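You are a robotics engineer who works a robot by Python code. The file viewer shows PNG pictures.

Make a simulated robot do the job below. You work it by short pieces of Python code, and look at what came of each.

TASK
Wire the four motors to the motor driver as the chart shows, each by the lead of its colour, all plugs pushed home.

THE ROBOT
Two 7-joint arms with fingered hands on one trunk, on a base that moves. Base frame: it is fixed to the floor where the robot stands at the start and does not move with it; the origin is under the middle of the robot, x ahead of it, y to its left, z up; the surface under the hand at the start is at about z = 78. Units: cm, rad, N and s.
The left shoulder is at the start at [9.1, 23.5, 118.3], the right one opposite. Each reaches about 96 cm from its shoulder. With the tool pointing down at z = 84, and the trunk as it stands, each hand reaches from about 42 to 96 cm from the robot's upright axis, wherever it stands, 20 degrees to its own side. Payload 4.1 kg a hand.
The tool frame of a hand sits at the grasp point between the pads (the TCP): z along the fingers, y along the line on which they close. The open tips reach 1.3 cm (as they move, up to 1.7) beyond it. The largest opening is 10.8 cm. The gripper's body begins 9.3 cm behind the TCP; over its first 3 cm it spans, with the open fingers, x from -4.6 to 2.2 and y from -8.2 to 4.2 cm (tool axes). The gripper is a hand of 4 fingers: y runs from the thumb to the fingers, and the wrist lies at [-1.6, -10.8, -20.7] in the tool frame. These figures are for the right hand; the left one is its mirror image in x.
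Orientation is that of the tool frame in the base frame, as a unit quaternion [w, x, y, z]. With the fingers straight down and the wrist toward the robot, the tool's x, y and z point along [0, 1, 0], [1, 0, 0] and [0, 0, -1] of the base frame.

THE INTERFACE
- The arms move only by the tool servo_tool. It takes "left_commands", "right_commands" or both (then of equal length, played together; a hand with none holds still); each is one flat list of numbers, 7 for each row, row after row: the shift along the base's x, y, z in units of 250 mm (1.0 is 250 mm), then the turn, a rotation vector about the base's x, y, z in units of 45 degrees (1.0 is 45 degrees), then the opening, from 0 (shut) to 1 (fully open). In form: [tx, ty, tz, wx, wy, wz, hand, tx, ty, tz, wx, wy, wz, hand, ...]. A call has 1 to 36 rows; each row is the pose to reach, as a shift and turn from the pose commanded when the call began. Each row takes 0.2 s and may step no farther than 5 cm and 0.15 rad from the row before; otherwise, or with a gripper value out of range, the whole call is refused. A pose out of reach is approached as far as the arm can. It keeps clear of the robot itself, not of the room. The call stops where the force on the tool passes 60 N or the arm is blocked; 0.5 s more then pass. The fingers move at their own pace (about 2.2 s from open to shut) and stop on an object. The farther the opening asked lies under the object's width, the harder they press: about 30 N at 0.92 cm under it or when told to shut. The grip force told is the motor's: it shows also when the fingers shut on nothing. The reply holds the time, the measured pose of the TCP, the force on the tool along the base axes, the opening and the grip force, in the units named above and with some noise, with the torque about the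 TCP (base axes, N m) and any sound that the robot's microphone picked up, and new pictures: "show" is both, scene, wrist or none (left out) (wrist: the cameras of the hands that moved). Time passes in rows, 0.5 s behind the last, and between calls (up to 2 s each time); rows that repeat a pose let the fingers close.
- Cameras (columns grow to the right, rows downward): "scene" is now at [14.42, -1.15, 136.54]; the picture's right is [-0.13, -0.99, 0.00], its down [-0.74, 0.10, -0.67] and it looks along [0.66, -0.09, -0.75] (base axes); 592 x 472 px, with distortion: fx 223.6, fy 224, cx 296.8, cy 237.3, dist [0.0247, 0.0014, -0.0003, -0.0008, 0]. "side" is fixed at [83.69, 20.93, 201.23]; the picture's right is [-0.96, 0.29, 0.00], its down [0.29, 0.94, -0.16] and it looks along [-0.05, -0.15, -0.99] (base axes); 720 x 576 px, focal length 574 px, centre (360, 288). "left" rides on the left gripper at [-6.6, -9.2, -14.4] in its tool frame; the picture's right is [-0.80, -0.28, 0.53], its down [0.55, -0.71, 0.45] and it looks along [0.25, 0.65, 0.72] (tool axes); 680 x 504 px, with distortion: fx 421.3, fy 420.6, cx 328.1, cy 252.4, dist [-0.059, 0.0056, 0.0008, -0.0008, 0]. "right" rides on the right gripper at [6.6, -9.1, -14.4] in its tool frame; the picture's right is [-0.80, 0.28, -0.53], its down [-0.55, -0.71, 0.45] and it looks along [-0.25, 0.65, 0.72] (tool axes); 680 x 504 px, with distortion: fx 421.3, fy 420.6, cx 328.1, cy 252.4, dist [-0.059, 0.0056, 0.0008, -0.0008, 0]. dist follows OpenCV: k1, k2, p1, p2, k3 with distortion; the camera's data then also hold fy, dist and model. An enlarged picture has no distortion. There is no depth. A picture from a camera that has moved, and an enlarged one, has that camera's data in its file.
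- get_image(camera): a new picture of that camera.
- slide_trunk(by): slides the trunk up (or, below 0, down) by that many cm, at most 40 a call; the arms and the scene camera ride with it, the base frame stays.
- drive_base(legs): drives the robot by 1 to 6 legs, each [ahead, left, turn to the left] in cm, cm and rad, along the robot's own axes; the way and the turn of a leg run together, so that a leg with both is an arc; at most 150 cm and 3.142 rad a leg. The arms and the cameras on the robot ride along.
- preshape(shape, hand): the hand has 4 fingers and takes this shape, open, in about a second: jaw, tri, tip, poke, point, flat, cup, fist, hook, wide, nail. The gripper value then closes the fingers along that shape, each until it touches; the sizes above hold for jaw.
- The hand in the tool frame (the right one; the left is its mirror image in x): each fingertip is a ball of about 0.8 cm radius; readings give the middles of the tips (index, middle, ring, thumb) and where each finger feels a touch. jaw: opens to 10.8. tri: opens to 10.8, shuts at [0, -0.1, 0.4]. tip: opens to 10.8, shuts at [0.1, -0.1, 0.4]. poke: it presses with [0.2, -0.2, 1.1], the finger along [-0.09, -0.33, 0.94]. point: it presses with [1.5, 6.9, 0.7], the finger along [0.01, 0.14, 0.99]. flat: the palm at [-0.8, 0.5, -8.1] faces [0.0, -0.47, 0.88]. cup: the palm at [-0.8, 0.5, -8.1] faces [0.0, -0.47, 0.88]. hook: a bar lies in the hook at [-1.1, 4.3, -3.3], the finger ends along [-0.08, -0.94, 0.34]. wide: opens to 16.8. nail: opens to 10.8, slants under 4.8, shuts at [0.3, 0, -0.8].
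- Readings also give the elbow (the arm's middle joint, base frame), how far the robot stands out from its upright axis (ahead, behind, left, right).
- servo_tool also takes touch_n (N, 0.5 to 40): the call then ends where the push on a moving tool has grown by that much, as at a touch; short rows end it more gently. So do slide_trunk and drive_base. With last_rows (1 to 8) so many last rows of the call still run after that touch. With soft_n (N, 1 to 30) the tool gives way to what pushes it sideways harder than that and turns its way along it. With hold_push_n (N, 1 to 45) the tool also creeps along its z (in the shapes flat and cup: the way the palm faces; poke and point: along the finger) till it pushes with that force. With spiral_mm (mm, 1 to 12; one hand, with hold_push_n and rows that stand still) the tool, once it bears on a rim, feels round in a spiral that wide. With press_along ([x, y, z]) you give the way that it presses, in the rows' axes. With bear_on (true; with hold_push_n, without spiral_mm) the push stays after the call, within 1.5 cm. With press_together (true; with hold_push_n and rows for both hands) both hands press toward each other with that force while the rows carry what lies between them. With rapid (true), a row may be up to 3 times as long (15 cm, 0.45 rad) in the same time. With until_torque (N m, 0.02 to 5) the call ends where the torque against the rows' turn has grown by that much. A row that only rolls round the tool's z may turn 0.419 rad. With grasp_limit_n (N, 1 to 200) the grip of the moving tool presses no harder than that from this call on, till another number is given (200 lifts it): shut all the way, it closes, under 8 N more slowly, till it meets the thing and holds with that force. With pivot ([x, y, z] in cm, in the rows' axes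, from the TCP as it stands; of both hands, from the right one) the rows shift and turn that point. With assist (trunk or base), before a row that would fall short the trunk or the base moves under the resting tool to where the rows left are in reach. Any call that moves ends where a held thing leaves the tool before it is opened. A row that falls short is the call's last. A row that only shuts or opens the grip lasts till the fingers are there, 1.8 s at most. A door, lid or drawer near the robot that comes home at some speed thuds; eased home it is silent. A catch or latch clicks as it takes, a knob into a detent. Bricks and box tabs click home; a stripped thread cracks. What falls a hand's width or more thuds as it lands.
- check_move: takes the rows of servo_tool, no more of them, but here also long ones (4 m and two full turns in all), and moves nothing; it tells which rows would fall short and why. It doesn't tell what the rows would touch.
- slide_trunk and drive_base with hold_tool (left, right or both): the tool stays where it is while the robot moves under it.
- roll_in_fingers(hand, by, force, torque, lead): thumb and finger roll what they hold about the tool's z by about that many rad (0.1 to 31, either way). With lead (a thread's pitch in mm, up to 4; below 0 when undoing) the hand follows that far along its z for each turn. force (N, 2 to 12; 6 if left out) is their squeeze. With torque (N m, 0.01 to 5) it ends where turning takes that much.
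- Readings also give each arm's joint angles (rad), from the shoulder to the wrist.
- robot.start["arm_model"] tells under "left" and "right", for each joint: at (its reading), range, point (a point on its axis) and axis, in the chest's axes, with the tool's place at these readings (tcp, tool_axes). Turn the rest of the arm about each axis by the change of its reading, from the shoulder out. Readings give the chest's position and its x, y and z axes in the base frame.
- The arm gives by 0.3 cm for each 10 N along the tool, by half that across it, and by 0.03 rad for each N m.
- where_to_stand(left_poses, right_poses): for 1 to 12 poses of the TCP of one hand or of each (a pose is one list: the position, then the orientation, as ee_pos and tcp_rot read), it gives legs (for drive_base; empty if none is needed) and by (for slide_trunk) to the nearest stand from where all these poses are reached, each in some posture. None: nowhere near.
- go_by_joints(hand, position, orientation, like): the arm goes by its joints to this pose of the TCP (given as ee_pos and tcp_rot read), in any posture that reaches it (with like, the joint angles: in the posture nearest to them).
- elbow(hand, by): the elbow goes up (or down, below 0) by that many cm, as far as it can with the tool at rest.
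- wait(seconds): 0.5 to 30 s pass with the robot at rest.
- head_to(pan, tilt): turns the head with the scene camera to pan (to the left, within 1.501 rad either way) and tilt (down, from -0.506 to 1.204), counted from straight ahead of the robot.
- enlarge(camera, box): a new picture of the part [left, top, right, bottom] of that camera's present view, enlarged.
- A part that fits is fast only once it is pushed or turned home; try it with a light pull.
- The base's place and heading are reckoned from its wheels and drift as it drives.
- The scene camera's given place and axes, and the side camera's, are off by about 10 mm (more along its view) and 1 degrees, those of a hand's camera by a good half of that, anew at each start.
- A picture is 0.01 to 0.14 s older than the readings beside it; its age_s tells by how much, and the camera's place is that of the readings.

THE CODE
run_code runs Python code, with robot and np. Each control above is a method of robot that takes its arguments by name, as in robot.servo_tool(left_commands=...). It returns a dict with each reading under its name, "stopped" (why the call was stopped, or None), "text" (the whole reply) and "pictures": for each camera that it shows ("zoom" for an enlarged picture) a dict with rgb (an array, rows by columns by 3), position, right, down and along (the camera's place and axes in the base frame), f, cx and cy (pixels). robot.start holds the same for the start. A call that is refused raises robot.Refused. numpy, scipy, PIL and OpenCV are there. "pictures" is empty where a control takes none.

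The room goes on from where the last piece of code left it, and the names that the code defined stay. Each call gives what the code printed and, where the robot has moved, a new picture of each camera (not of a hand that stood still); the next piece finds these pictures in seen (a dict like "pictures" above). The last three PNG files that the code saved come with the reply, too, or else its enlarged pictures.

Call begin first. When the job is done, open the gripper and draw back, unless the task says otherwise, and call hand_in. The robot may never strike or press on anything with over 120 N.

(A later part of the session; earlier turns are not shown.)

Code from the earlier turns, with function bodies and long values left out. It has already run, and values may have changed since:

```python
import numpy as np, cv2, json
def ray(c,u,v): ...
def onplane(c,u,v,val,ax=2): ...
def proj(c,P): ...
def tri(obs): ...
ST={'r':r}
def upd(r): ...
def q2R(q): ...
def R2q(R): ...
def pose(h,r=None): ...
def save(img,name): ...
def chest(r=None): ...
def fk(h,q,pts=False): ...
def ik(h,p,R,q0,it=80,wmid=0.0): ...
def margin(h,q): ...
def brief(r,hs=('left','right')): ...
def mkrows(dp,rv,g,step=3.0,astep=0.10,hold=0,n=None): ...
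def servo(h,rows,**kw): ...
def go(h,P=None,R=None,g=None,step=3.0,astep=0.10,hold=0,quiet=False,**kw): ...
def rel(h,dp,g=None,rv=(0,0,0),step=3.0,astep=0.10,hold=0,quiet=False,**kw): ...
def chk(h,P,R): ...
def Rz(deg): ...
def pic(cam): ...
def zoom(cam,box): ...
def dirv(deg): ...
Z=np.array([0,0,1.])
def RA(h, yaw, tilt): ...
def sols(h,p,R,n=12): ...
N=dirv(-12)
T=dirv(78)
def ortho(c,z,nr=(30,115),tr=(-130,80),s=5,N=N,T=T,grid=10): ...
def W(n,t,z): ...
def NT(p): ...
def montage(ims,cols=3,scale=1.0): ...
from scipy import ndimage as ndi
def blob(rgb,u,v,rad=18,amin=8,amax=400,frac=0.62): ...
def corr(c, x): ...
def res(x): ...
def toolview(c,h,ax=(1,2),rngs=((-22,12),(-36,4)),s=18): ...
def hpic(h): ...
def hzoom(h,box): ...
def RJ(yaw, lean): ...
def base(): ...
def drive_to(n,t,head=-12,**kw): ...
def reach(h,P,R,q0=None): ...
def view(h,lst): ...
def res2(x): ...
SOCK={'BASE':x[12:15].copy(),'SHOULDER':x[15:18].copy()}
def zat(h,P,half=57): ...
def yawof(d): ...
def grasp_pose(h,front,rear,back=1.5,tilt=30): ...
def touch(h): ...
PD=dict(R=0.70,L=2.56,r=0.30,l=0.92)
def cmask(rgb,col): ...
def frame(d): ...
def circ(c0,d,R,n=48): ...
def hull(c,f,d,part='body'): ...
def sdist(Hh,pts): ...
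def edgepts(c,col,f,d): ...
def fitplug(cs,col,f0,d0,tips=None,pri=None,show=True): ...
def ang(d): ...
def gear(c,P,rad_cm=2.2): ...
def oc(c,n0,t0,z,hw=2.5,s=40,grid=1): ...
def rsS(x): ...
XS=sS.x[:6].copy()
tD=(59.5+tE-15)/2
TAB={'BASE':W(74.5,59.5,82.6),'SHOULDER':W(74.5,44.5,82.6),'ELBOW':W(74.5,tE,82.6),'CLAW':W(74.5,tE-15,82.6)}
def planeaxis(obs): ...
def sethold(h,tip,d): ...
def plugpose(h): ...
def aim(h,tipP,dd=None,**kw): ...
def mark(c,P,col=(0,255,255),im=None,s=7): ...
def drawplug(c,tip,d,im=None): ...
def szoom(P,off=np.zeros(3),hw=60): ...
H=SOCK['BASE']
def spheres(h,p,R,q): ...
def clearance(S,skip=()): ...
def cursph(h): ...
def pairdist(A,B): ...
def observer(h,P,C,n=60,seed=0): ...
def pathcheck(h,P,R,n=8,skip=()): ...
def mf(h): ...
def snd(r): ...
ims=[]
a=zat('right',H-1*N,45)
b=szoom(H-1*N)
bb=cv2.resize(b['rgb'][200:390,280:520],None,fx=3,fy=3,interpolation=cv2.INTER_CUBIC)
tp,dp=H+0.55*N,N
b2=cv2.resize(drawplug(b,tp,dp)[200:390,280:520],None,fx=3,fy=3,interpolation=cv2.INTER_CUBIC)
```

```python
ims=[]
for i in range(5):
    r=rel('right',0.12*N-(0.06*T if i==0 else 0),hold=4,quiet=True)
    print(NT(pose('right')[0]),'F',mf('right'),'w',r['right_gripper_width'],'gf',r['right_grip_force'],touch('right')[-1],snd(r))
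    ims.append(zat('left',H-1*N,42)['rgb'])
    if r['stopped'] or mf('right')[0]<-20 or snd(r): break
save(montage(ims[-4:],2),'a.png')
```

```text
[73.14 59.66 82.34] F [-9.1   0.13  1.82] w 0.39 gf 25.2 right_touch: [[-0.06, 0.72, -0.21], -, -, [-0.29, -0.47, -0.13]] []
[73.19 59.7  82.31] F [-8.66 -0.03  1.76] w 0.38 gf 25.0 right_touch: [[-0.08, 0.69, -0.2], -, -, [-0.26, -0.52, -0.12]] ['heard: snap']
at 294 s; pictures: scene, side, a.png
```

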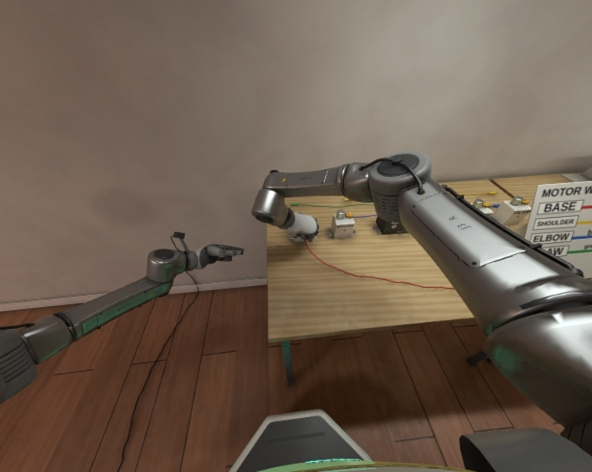

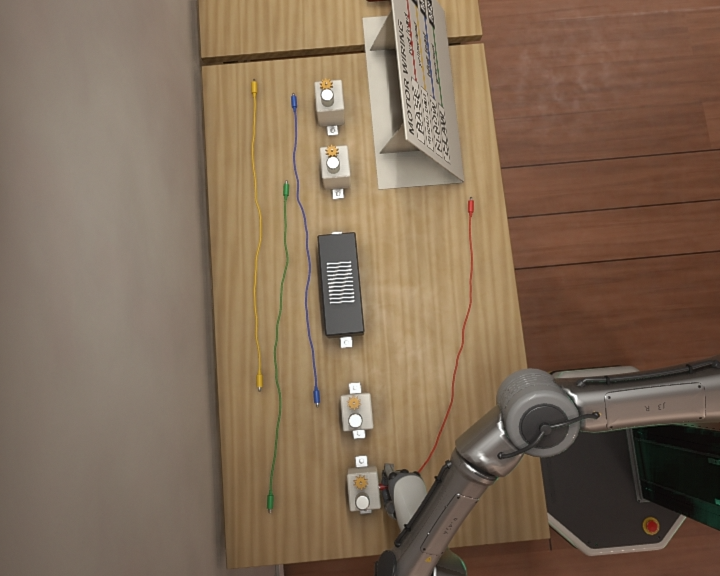

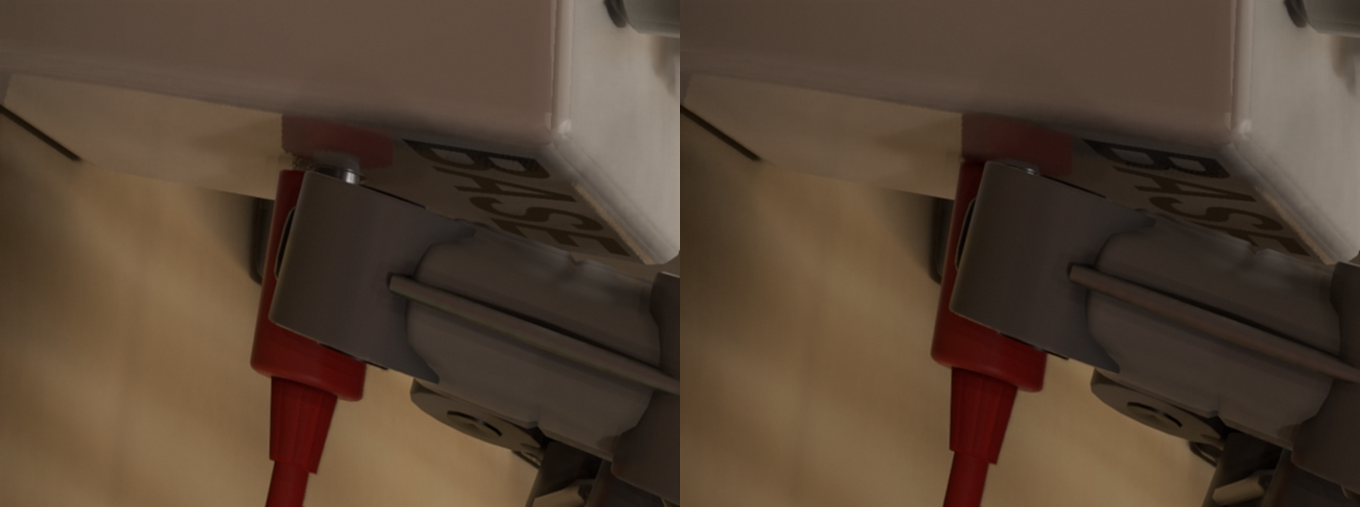

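```python
def stepn(h,d,hold=4,**kw):
    r=rel(h,d,hold=hold,quiet=True,**kw)
    print(NT(pose(h)[0]),'F',mf(h),'w',r[h+'_gripper_width'],'gf',r[h+'_grip_force'],touch(h)[-1][:80],snd(r));return r
for i in range(3):
    r=stepn('right',0.12*N)
    if mf('right')[0]<-13: break
a=zat('left',H-1*N,42)
for i in range(10):
    fz=mf('right')[0]
    if fz>1.2: break
    r=stepn('right',-(0.25 if fz<-6 else 0.1)*N)
r=stepn('right',0.05*N)
b=zat('left',H-1*N,42)
save(montage([a['rgb'],b['rgb']],2),'a.png')
```

```text
[73.28 59.56 82.4 ] F [-10.44   0.93   2.24] w 0.34 gf 25.2 right_touch: [[-0.02, 0.66, -0.23], -, -, [-0.32, -0.53, -0.12]] []
[73.33 59.64 82.3 ] F [-11.55   0.11   2.74] w 0.34 gf 24.6 right_touch: [[-0.18, 0.68, -0.17], -, -, [-0.11, -0.51, -0.17]] []
[73.29 59.73 82.4 ] F [-14.1   -0.37   2.15] w 0.34 gf 24.7 right_touch: [[-0.06, 0.73, -0.19], -, -, [-0.15, -0.54, -0.1]] []
[73.28 59.71 82.4 ] F [-7.89  1.23  1.82] w 0.32 gf 24.8 right_touch: [[-0.12, 0.71, -0.15], -, -, [-0.22, -0.47, -0.08]] []
[73.27 59.72 82.4 ] F [1.75 0.33 2.58] w 0.32 gf 25.1 right_touch: [[-0.14, 0.69, -0.14], -, -, [-0.28, -0.52, -0.06]] []
[73.27 59.72 82.4 ] F [2.46 0.43 2.54] w 0.31 gf 25.0 right_touch: [[-0.12, 0.75, -0.26], -, -, [-0.28, -0.45, -0.11]] []
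at 303 s; pictures: scene, side, a.png
```

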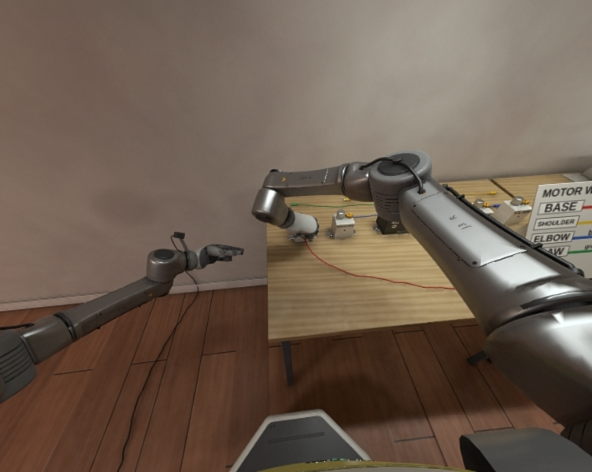

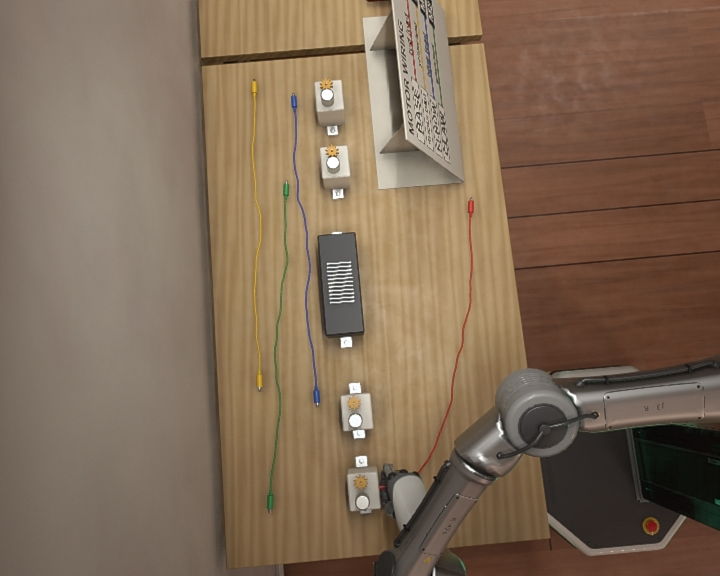

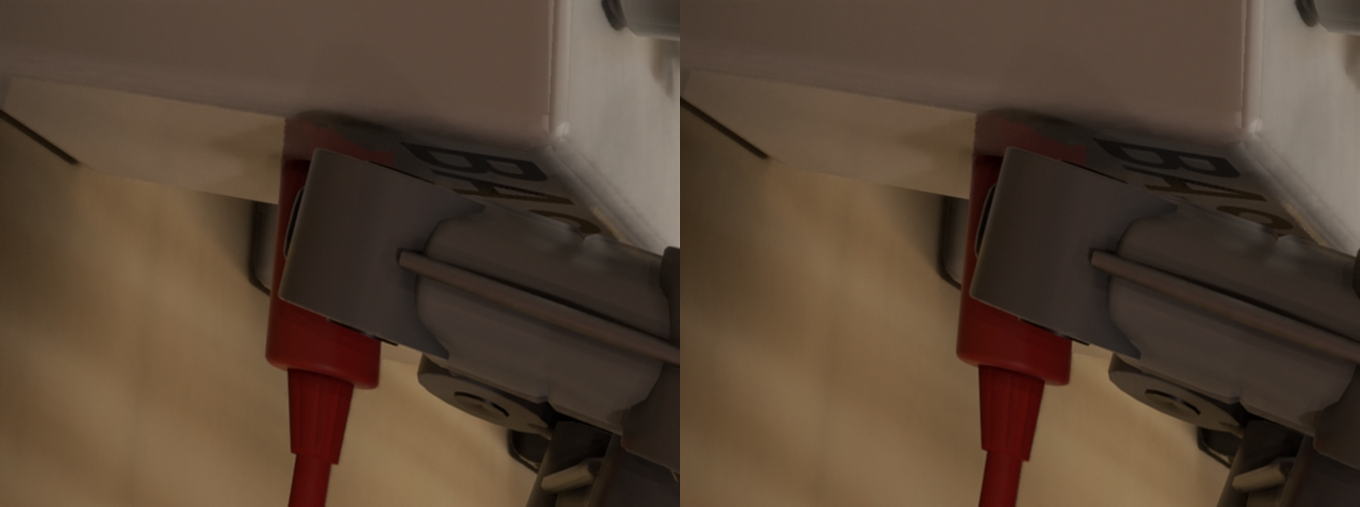

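```python
r=stepn('right',0.06*N+0.04*Z,hold=1)
r=rel('right',[0,0,0],g=0.24,hold=4)
r=rel('right',4*Z-1.2*N,step=0.7,touch_n=4)
r=rel('right',8*Z-6*N,step=2,quiet=True)
a=zat('left',H-1*N,42);b=zat('right',H-1*N,60)
save(montage([a['rgb'],b['rgb']],2),'a.png')
save(ortho(corr(pic('side'),XS),78.3,nr=(38,110),tr=(-50,75),s=8),'b.png')
```

```text
[73.27 59.72 82.39] F [0.25 0.26 3.1 ] w 0.32 gf 25.1 right_touch: [[-0.07, 0.75, -0.23], -, -, [-0.14, -0.56, -0.12]] []
t 305.9 stopped=None
 right pos [84.23 43.07 82.29] F [ 0.1 -0.4 -0.2] mean [-0.12 -0.11  0.69] w 2.49 gf 0.0 q [ 1.48  0.35 -1.65  1.04 -1.97  1.66 -0.39]
t 308.0 stopped=None
 right pos [83.31 43.34 86.39] F [ 0.9 -0.5  0.6] w 2.49 gf 0.0 q [ 1.54  0.4  -1.63  1.15 -1.93  1.72 -0.36]
at 309 s; pictures: scene, right, side, a.png, b.png
```

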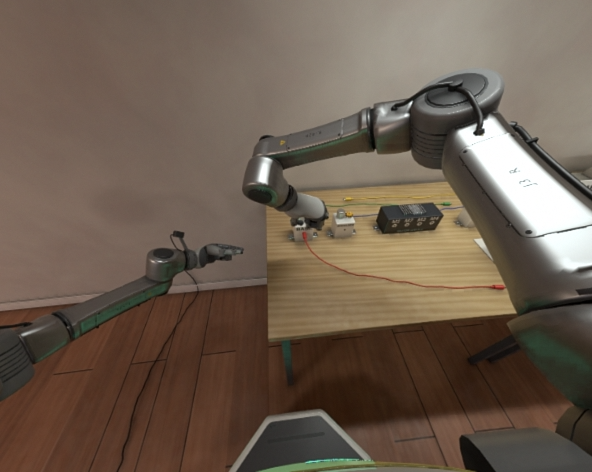

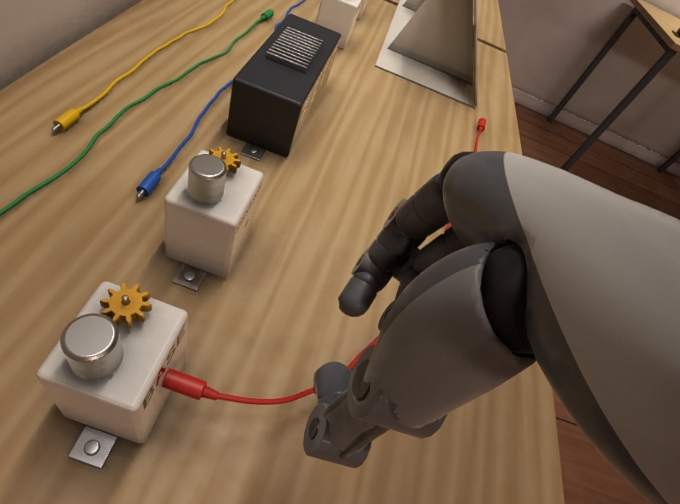

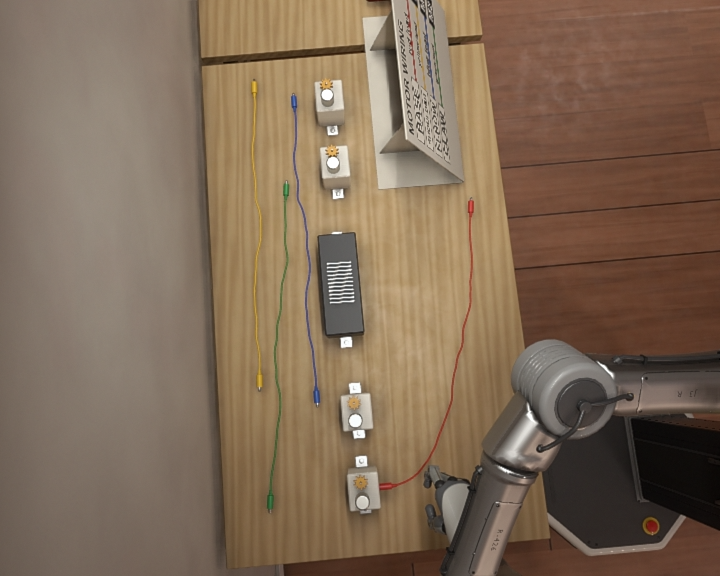

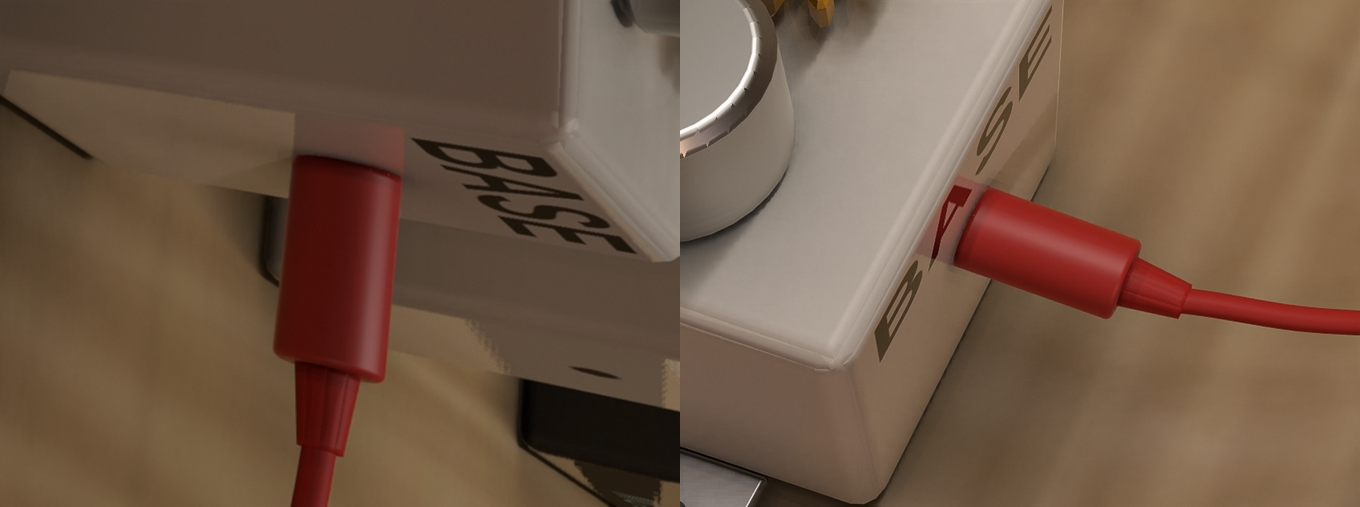

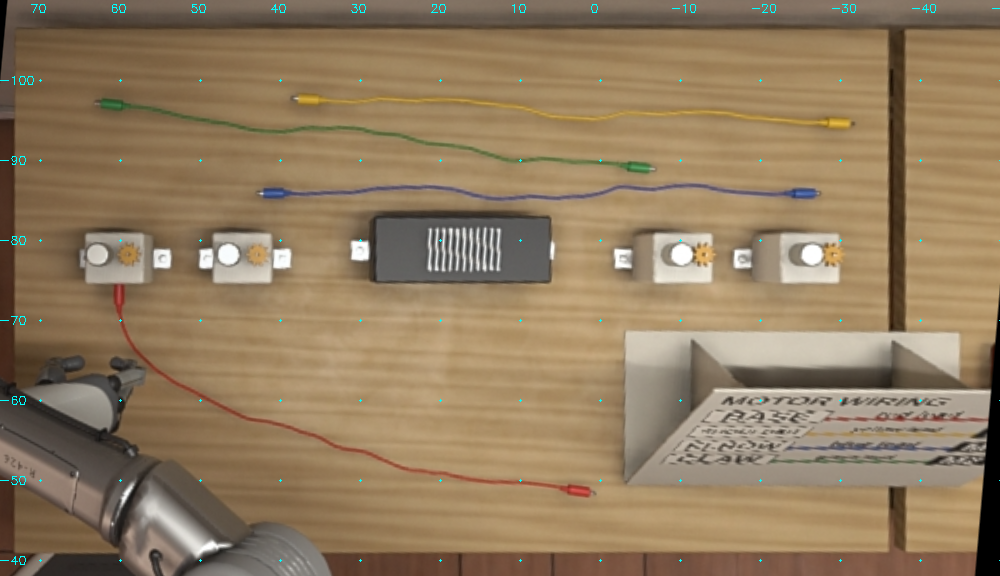

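```python
print(pathcheck('left',W(62,95,105),pose('left')[1]))
r=go('left',W(62,95,105),None,quiet=True,step=2.5)
print(pathcheck('left',W(52,95,112),RA('left',-102,10)))
r=go('left',W(52,95,112),RA('left',-102,10),quiet=True)
print(pathcheck('right',W(62,50,112),RA('right',60,15)))
r=go('right',W(62,50,112),RA('right',60,15),quiet=True)
c=pic('scene');save(zoom('scene',[200,300,400,460])['rgb'],'a.png')
r=drive_to(9,32)
brief(r)
```

```text
{'table': 11.65, 'row': 18.81, 'wall': 34.48, 'chart': 86.28, 'arm': 18.63, 'margin': 0.34, '-err': -0.0}
{'table': 34.21, 'row': 35.27, 'wall': 43.44, 'chart': 96.08, 'arm': 16.74, 'margin': 0.31, '-err': -0.0}
{'table': 17.57, 'row': 10.04, 'wall': 39.04, 'chart': 41.61, 'arm': 18.57, 'margin': 0.29, '-err': -0.0}
base [ 9.1  32.96  0.  ] -11.802930579694959 None
t 321.4 stopped=None
 left pos [ 68.69  46.71 111.8 ] F [ 0.  -0.4  0.5] w 1.88 gf 0.0 q [ 1.31  1.71 -0.95  2.21 -1.58  1.13 -2.16]
 right pos [ 68.92   0.79 112.03] F [-0.5  0.1  0.5] w 2.49 gf 0.1 q [ 1.9   1.32 -1.57  2.02 -1.78  1.16 -1.54]
at 321 s; pictures: scene, right, left, side, a.png
```

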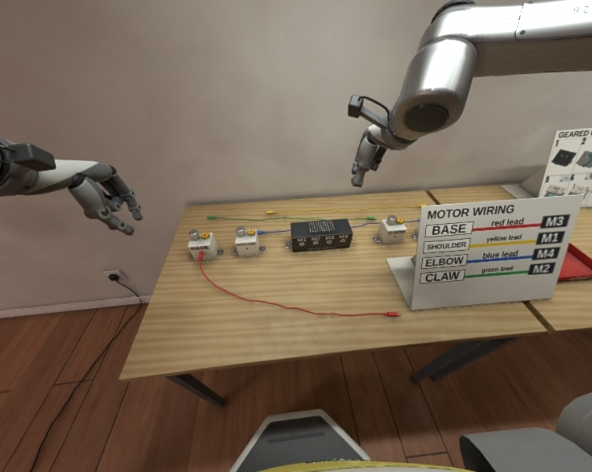

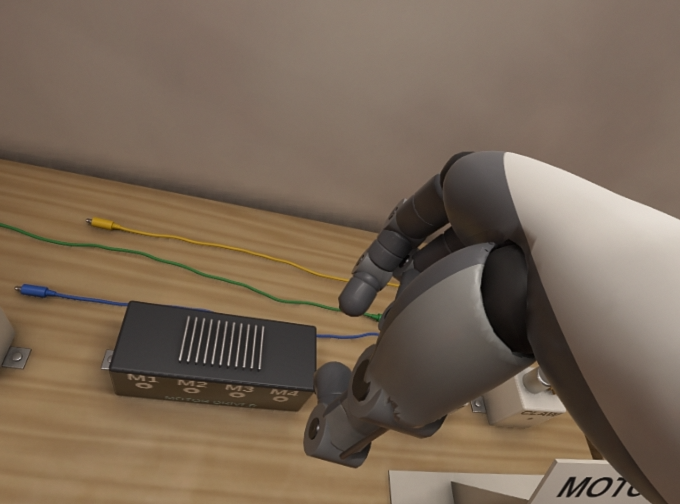

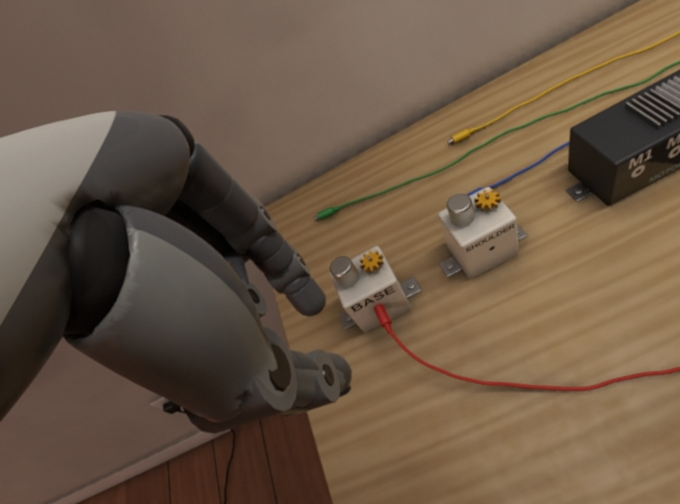

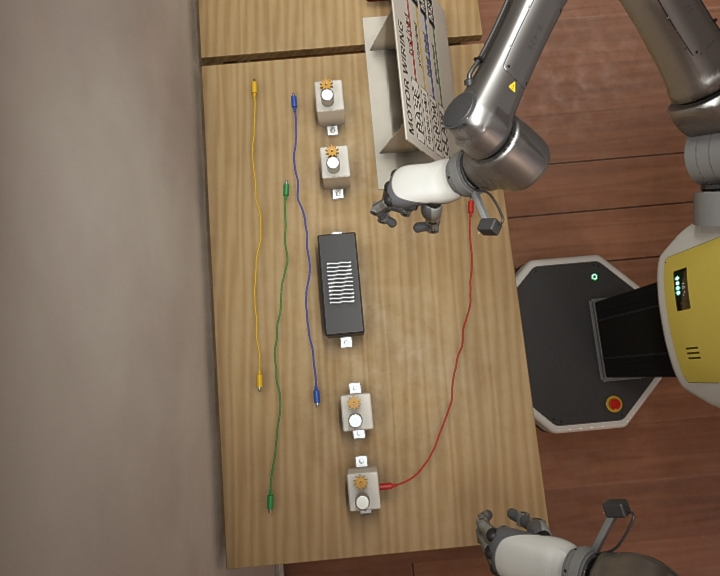

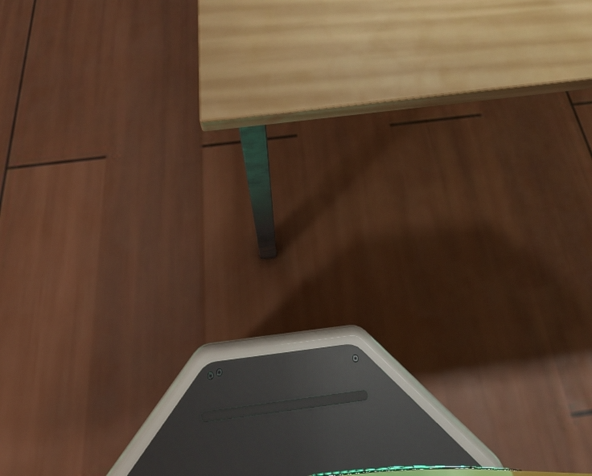

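```python
def rings(c,P,rad_cm=1.6):
    u=proj(c,P);sc=c['f']/np.linalg.norm(P-c['position']);rad=rad_cm*sc
    H_,W_=c['rgb'].shape[:2];m=rad+1.0*sc
    x0,y0,x1,y1=int(max(0,u[0]-m)),int(max(0,u[1]-m)),int(min(W_,u[0]+m)),int(min(H_,u[1]+m))
    if x1-x0<8 or y1-y0<8: return None
    k=max(1,int(round(60/sc)));g=cv2.resize(c['rgb'][y0:y1,x0:x1].astype(np.float32).mean(2),None,fx=k,fy=k,interpolation=cv2.INTER_CUBIC)
    out=[]
    for thr in np.linspace(np.percentile(g,15),np.percentile(g,99),12)[1:-1]:
        b=g>thr;lab,n=ndi.label(b)
        for i,sl in enumerate(ndi.find_objects(lab)):
            mm=lab[sl]==i+1;ff=ndi.binary_fill_holes(mm);A=ff.sum()
            if A<0.15*(sc*k)**2 or A>2.5*(sc*k)**2: continue
            hr=1-mm.sum()/A
            if hr<0.06 or hr>0.55: continue
            ys,xs=np.nonzero(ff);C=np.cov(xs,ys)
            if A/(4*np.pi*np.sqrt(np.linalg.det(C)))<0.975: continue
            q=np.array([x0+(sl[1].start+xs.mean()+.5)/k-.5,y0+(sl[0].start+ys.mean()+.5)/k-.5])
            if np.linalg.norm(q-u)<rad: out.append(q)
    return np.median(out,0) if out else None
for i,k in enumerate(('M1','M2','M3','M4')): TAB[k]=W(74.5,tD+(1.5-i)*4.7,82.6)
def locate(h,names,views,off0=np.zeros(3),verbose=True):
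    obs={k:[] for k in names}
    for c in views:
        for k in names:
            P=TAB[k]+off0;u=proj(c,P)
            if not(5<u[0]<675 and 5<u[1]<500): continue
            sc=c['f']/np.linalg.norm(P-c['position'])
            b=rings(c,P) if k[0]=='M' else blob(c['rgb'],*u,rad=1.2*sc,amin=0.03*sc*sc,amax=0.6*sc*sc,frac=0.68)
            if b is not None: obs[k].append((c,*b))
    out={}
    for k in names:
        if len(obs[k])>=2:
            p,e=tri(obs[k]);out[k]=p
            if verbose: print(k,NT(p),'off',NT(p-TAB[k]),e)
        else: print(k,'views',len(obs[k]))
    return out,obs
DV=[]
for (n,t,z,yaw,tilt) in [(64,12,92,78,15),(62,14,86,45,15),(63,14,86,10,20),(63,20,85,-12,15)]:
    print(pathcheck('right',W(n,t,z),RA('right',yaw,tilt)))
```

```text
{'table': 13.03, 'row': 6.91, 'wall': 37.02, 'chart': 6.95, 'arm': 32.19, 'margin': 0.4, '-err': -0.0}
{'table': 7.03, 'row': 7.4, 'wall': 37.41, 'chart': 10.02, 'arm': 31.5, 'margin': 0.3, '-err': -0.0}
{'table': 7.02, 'row': 8.3, 'wall': 37.48, 'chart': 10.82, 'arm': 30.94, 'margin': 0.35, '-err': -0.0}
{'table': 6.03, 'row': 8.58, 'wall': 37.57, 'chart': 11.79, 'arm': 21.62, 'margin': 0.25, '-err': -0.0}
at 321 s; pictures: none, as the robot has not moved
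```

```python
def safego(h,P,R,minc=1.5,skip=(),**kw):
    R=pose(h)[1] if R is None else R
    o=pathcheck(h,P,R,skip=skip)
    bad=[k for k in('table','row','wall','chart','arm') if k in o and o[k]<minc]
    if bad or o['-err']<-0.01: raise RuntimeError('unsafe %s'%o)
    r=go(h,P,R,**kw)
    if r['stopped']: raise RuntimeError('stopped')
    return r
for (n,t,z,yaw,tilt) in [(64,12,92,78,15),(62,14,86,45,15),(63,14,86,10,20),(63,20,85,-12,15)]:
    r=safego('right',W(n,t,z),RA('right',yaw,tilt),hold=3,quiet=True);DV.append(hpic('right'))
    print(NT(np.array(r['right_elbow'])),np.array(r['right_joint angles']))
loc,obs=locate('right',['M1','M2','M3','M4'],DV)
save(montage([mark(c,list(loc.values()),s=4) for c in DV],2),'a.png')
```

```text
[ 39.88 -21.25 128.09] [ 1.52  1.35 -1.71  2.13 -2.21  0.73 -1.59]
[ 47.05 -15.98 120.72] [ 1.34  1.07 -1.57  2.23 -2.46  1.4  -0.85]
[ 51.52  -9.87 117.89] [ 1.33  0.86 -1.52  2.09 -2.31  1.8  -0.31]
[ 55.84   1.05 119.6 ] [ 1.49  0.59 -1.67  1.76 -1.92  1.8   0.02]
M1 [74.8  25.68 82.39] off [ 0.3   0.08 -0.21] [0.09 0.09 0.04]
M2 [74.82 20.86 82.39] off [ 0.32 -0.04 -0.21] [0.09 0.08 0.02 0.05]
M3 [74.84 16.04 82.4 ] off [ 0.34 -0.16 -0.2 ] [0.09 0.09 0.01 0.05]
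M4 [74.84 11.24 82.44] off [ 0.34 -0.26 -0.16] [0.07 0.08 0.02 0.04]
at 329 s; pictures: scene, right, side, a.png
```

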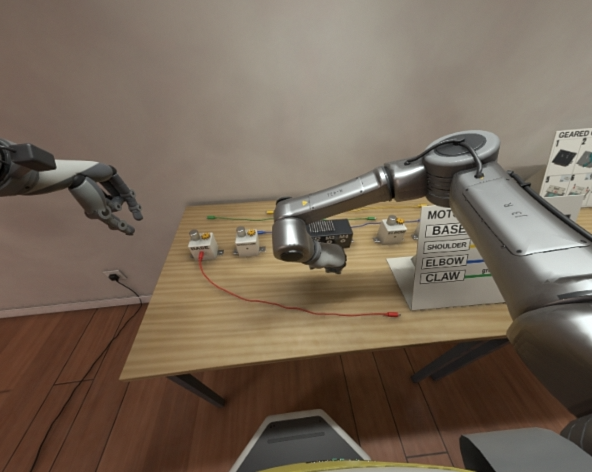

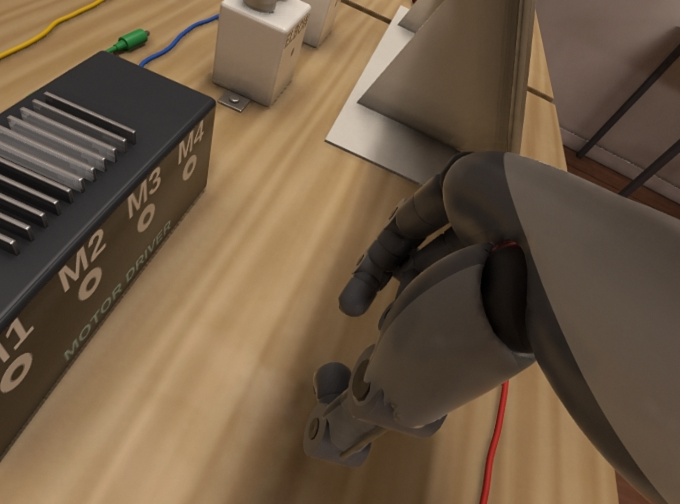

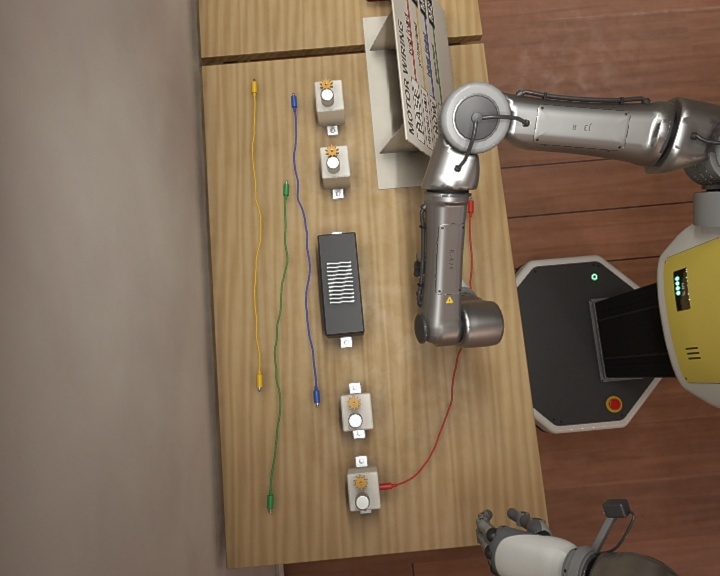

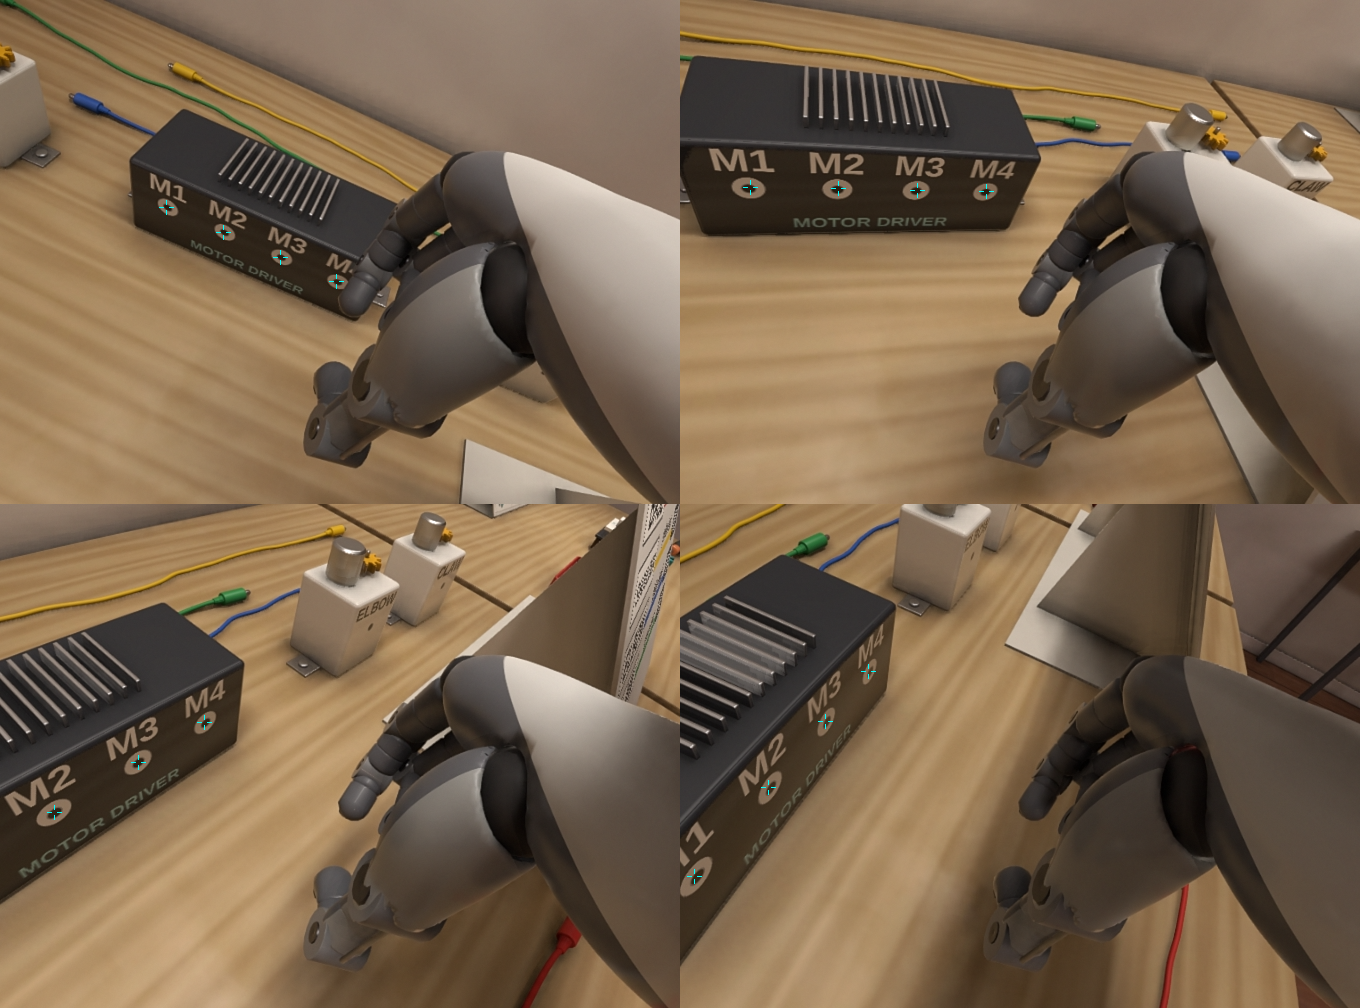

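```python
for i,k in enumerate(('M1','M2','M3','M4')): TAB[k]=W(74.5,tD+(1.5-i)*4.8,82.6)
SOCK.update(loc);OFF=np.mean([loc[k]-TAB[k] for k in loc],0);print(NT(OFF))
r=safego('right',W(68,24,98),RA('right',50,15),quiet=True)
r=safego('right',W(85,36,94),RA('right',84,15),minc=1,hold=3)
a=zat('right',W(86.3,41,78.7),80);save(a['rgb'],'a.png')
b=szoom(W(84,41,78.7)+OFF,OFF*[1,1,0]);save(b['rgb'],'b.png')
```

```text
[ 0.32 -0.1  -0.2 ]
t 334.7 stopped=None
 right pos [90.55 17.3  93.77] F [-0.3 -0.3 -0.2] mean [0.39 0.23 0.35] w 2.49 gf 0.0 q [ 1.59  0.59 -1.6   1.17 -1.75  0.72 -2.08]
  err 0.34 cm 0.003 rad
at 335 s; pictures: scene, right, side, a.png, b.png
```

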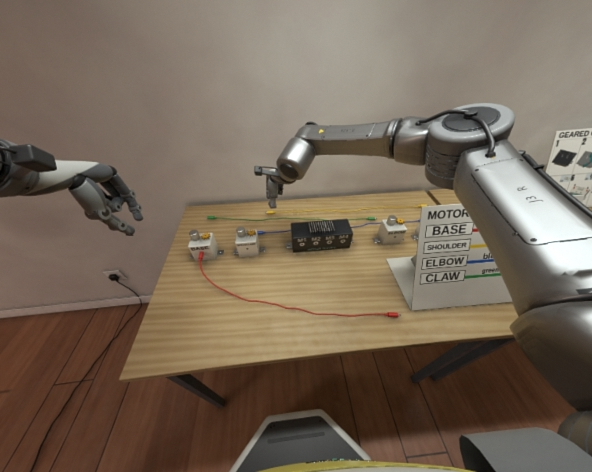

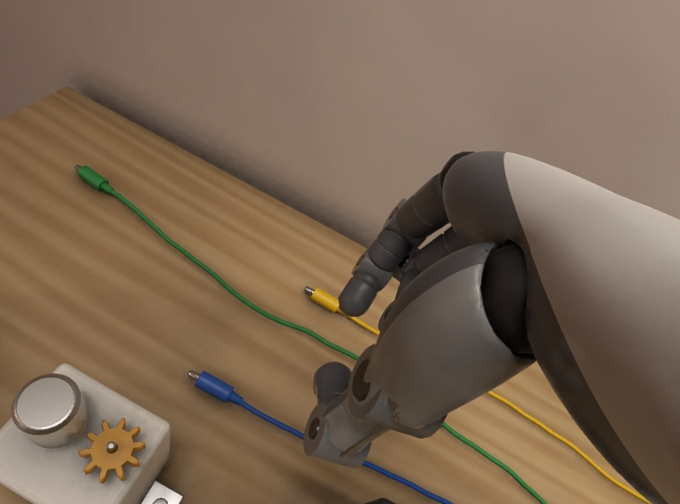

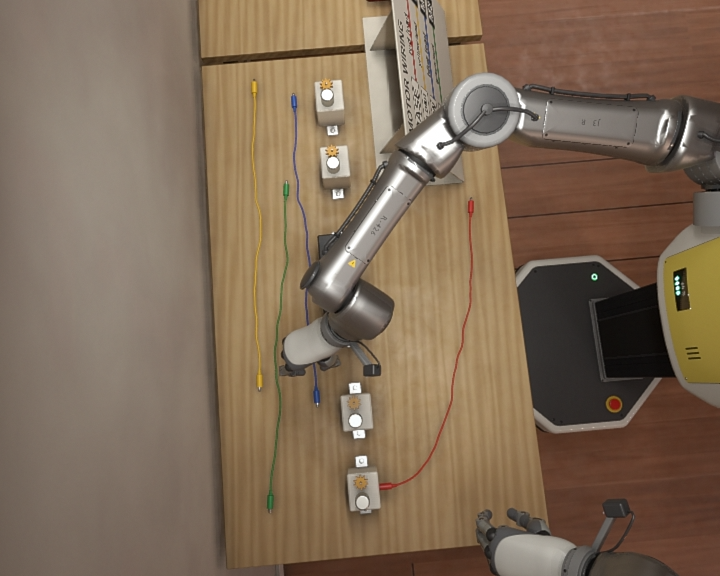

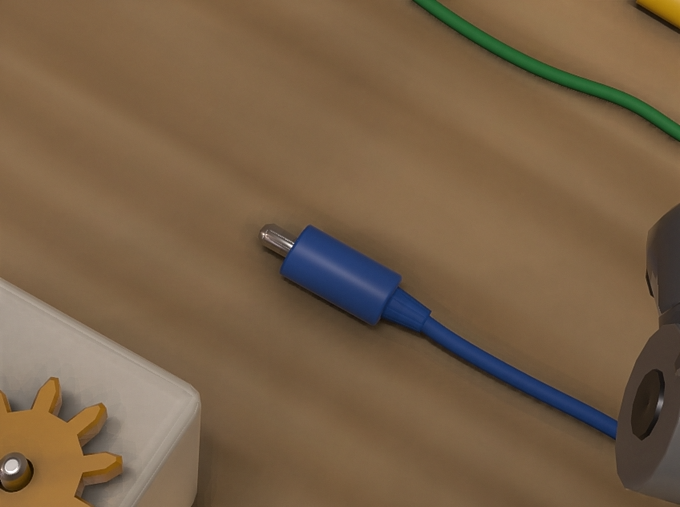

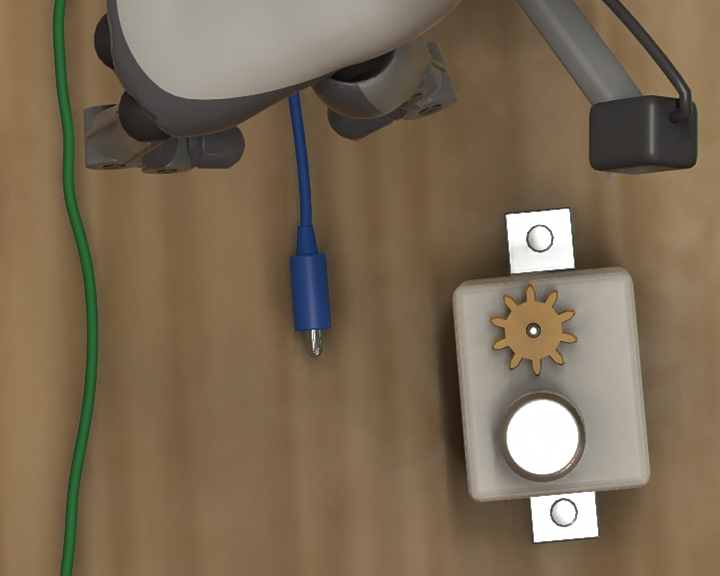

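```python
tipa=onplane(a,262,233,78.7);reara=onplane(a,390,299,78.7);print(NT(tipa),NT(reara),yawof(tipa-reara))
tipb=onplane(b,316,356,78.7);rearb=onplane(b,307.5,254,78.7);print(NT(tipb),NT(rearb),yawof(tipb-rearb))
print('corner',NT(onplane(b,452,283,86.0)),NT(onplane(a,200,390,86.1)))
p,R=pose('right')
for uv in[(456,98),(438,43),(412,119),(86,165),(86,105)]:
    q=onplane(b,*uv,p[2]+(1.5 if uv[0]>300 else 4));print(uv,NT(q-p),R.T@(q-p))
print(touch('right'))
```

```text
[85.62 42.92 78.7 ] [85.74 39.47 78.7 ] 79.95169786133367
[86.08 43.04 78.7 ] [86.11 39.53 78.7 ] 78.34363640192592
corner [80.93 40.78 86.  ] [80.34 40.98 86.1 ]
(456, 98) [-4.93 -0.72  1.5 ] [ 0.21 -4.98 -1.51]
(438, 43) [-4.52 -2.43  1.5 ] [-1.47 -4.75 -1.96]
(412, 119) [-3.55 -0.21  1.5 ] [ 0.55 -3.54 -1.41]
(86, 165) [6.08 0.32 4.  ] [ 0.72  6.08 -3.94]
(86, 105) [ 5.96 -1.44  4.  ] [-0.96  5.78 -4.39]
['right_fingertips: [[0.22, 2.16, -0.65], [-0.88, -0.38, -5.11], [-2.67, -0.83, -6.05], [0.0, -2.28, -0.96]]']
at 335 s; pictures: none, as the robot has not moved
```

```python
def descend(h,tip,rear,back=1.7,tilt=15,g=0.24,high=8,dyaw=0):
    d=tip-rear;d[2]=0;d/=np.linalg.norm(d);front=tip-PD['l']*d
    Pg,Rg=grasp_pose(h,front.copy(),front-2.56*d,back=back,tilt=tilt)
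    r=go(h,Pg+high*Z,Rg,g=g,quiet=True,step=2,touch_n=6)
    if r['stopped']: return None
    r=go(h,Pg+2.2*Z,Rg,step=1,hold=2,quiet=True,touch_n=4)
    if r['stopped']: return None
    return Pg,Rg
def closeon(h,Pg,Rg):
    r=go(h,Pg+0.9*Z,Rg,step=0.5,hold=1,quiet=True,touch_n=4)
    if not r['stopped']: r=go(h,Pg-0.5*Z,Rg,step=0.15,touch_n=2.5,quiet=True)
    print(NT(pose(h)[0]-Pg),touch(h))
    if pose(h)[0][2]-Pg[2]>0.3: print('too high');return False
    r=rel(h,[0,0,0],hold=4,hold_push_n=3,press_along=[0,0,-1],quiet=True)
    r=rel(h,[0,0,0],g=0.0,hold=8,grasp_limit_n=5,hold_push_n=3,press_along=[0,0,-1]);
    r=rel(h,2.4*Z,step=0.8,hold=2)
    return not r['stopped']
tip=0.7*tipa+0.3*tipb;rear=0.7*reara+0.3*rearb
G_=descend('right',tip,rear,high=11)
d=(tip-rear)/np.linalg.norm(tip-rear)
a=zat('right',tip-1.5*d,70);save(drawplug(a,tip,d),'a.png')
```

```text
at 342 s; pictures: scene, right, side, a.png
```

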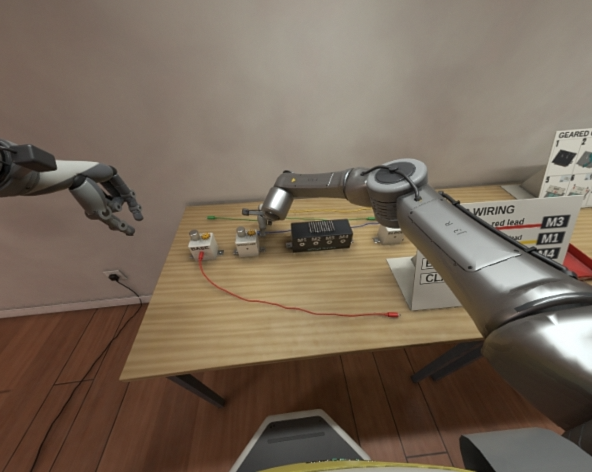

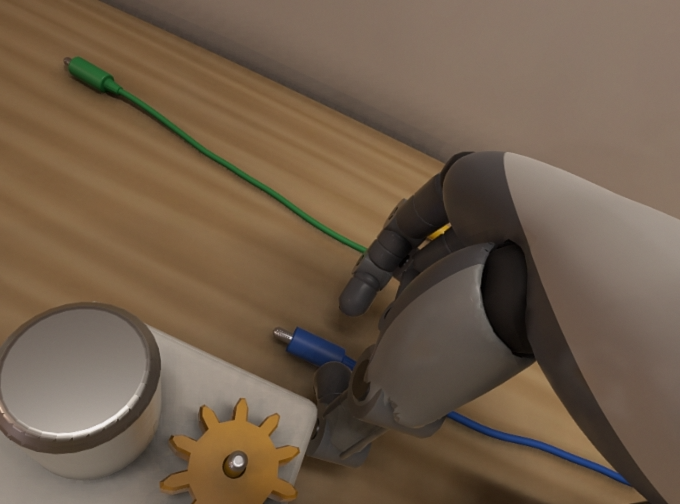

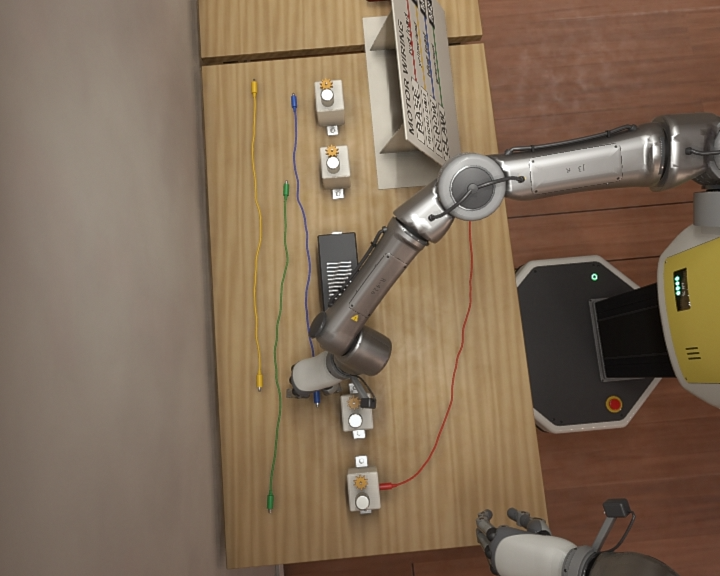

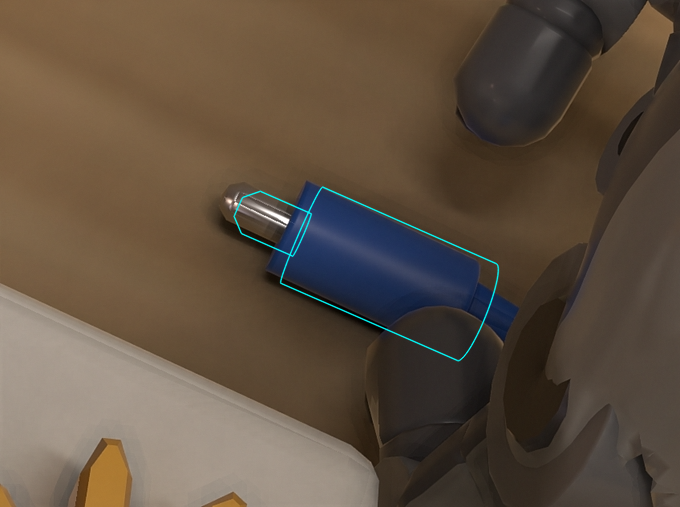

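```python
Pg,Rg=G_;Pg=Pg+0.17*d
ok=closeon('right',Pg,Rg)
a=zat('right',pose('right')[0]+0.8*d,55)
if ok:
    r=rel('right',[0,0,0],g=0.0,hold=6,grasp_limit_n=25)
b=zat('right',pose('right')[0]+0.8*d,55)
save(montage([a['rgb'],b['rgb']],2),'a.png')
```

```text
t 346.1 stopped=stopped in row 9 (right hand): the force on the tool changed by as much as was asked; the commanded pose now lies on the row's line, as far along as the tool got
 right pos [92.43 21.7  78.18] F [-0.5 -1.6  0.2] w 2.54 gf 0.0 q [ 1.42  0.3  -1.68  0.85 -1.92  0.58 -1.93]
  > right_touch: [-, -, -, [-0.46, -1.59, 0.07]]
  > stopped in row 9 (right hand): the force on the tool changed by as much as was asked; the commanded pose now lies on the row's line, as far along as the tool got
  err 0.59 cm 0.005 rad
[ 0.08 -0.13  0.07] ['right_fingertips: [[0.19, 1.96, -0.69], [-0.88, -0.38, -5.11], [-2.67, -0.83, -6.05], [0.0, -2.28, -0.96]]', 'right_touch: [-, -, -, [-0.46, -1.59, 0.07]]']
t 349.7 stopped=None
 right pos [92.37 21.64 78.04] F [-0.2 -0.2  2.5] mean [ 0.28 -0.05  2.75] w 1.05 gf 5.3 q [ 1.42  0.3  -1.68  0.85 -1.92  0.58 -1.93]
  > right_touch: [[0.12, 0.81, -0.68], -, -, [-0.02, -0.57, -0.54]]
t 350.9 stopped=None
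 right pos [92.49 21.81 80.32] F [ 0.3 -0.2  0.1] mean [-0.69 -0.06 -0.24] w 0.92 gf 2.8 q [ 1.45  0.33 -1.67  0.9  -1.92  0.61 -1.92]
  > right_touch: [[0.2, 0.72, -0.71], -, -, [0.08, -0.58, -0.71]]
t 352.8 stopped=None
 right pos [92.48 21.8  80.31] F [0.2 0.7 0.4] mean [ 0.14 -0.04  0.1 ] w 0.78 gf 11.4 q [ 1.45  0.33 -1.67  0.9  -1.92  0.61 -1.92]
  > right_touch: [[0.24, 0.7, -0.64], -, -, [0.16, -0.64, -0.67]]
at 353 s; pictures: scene, right, side, a.png
```

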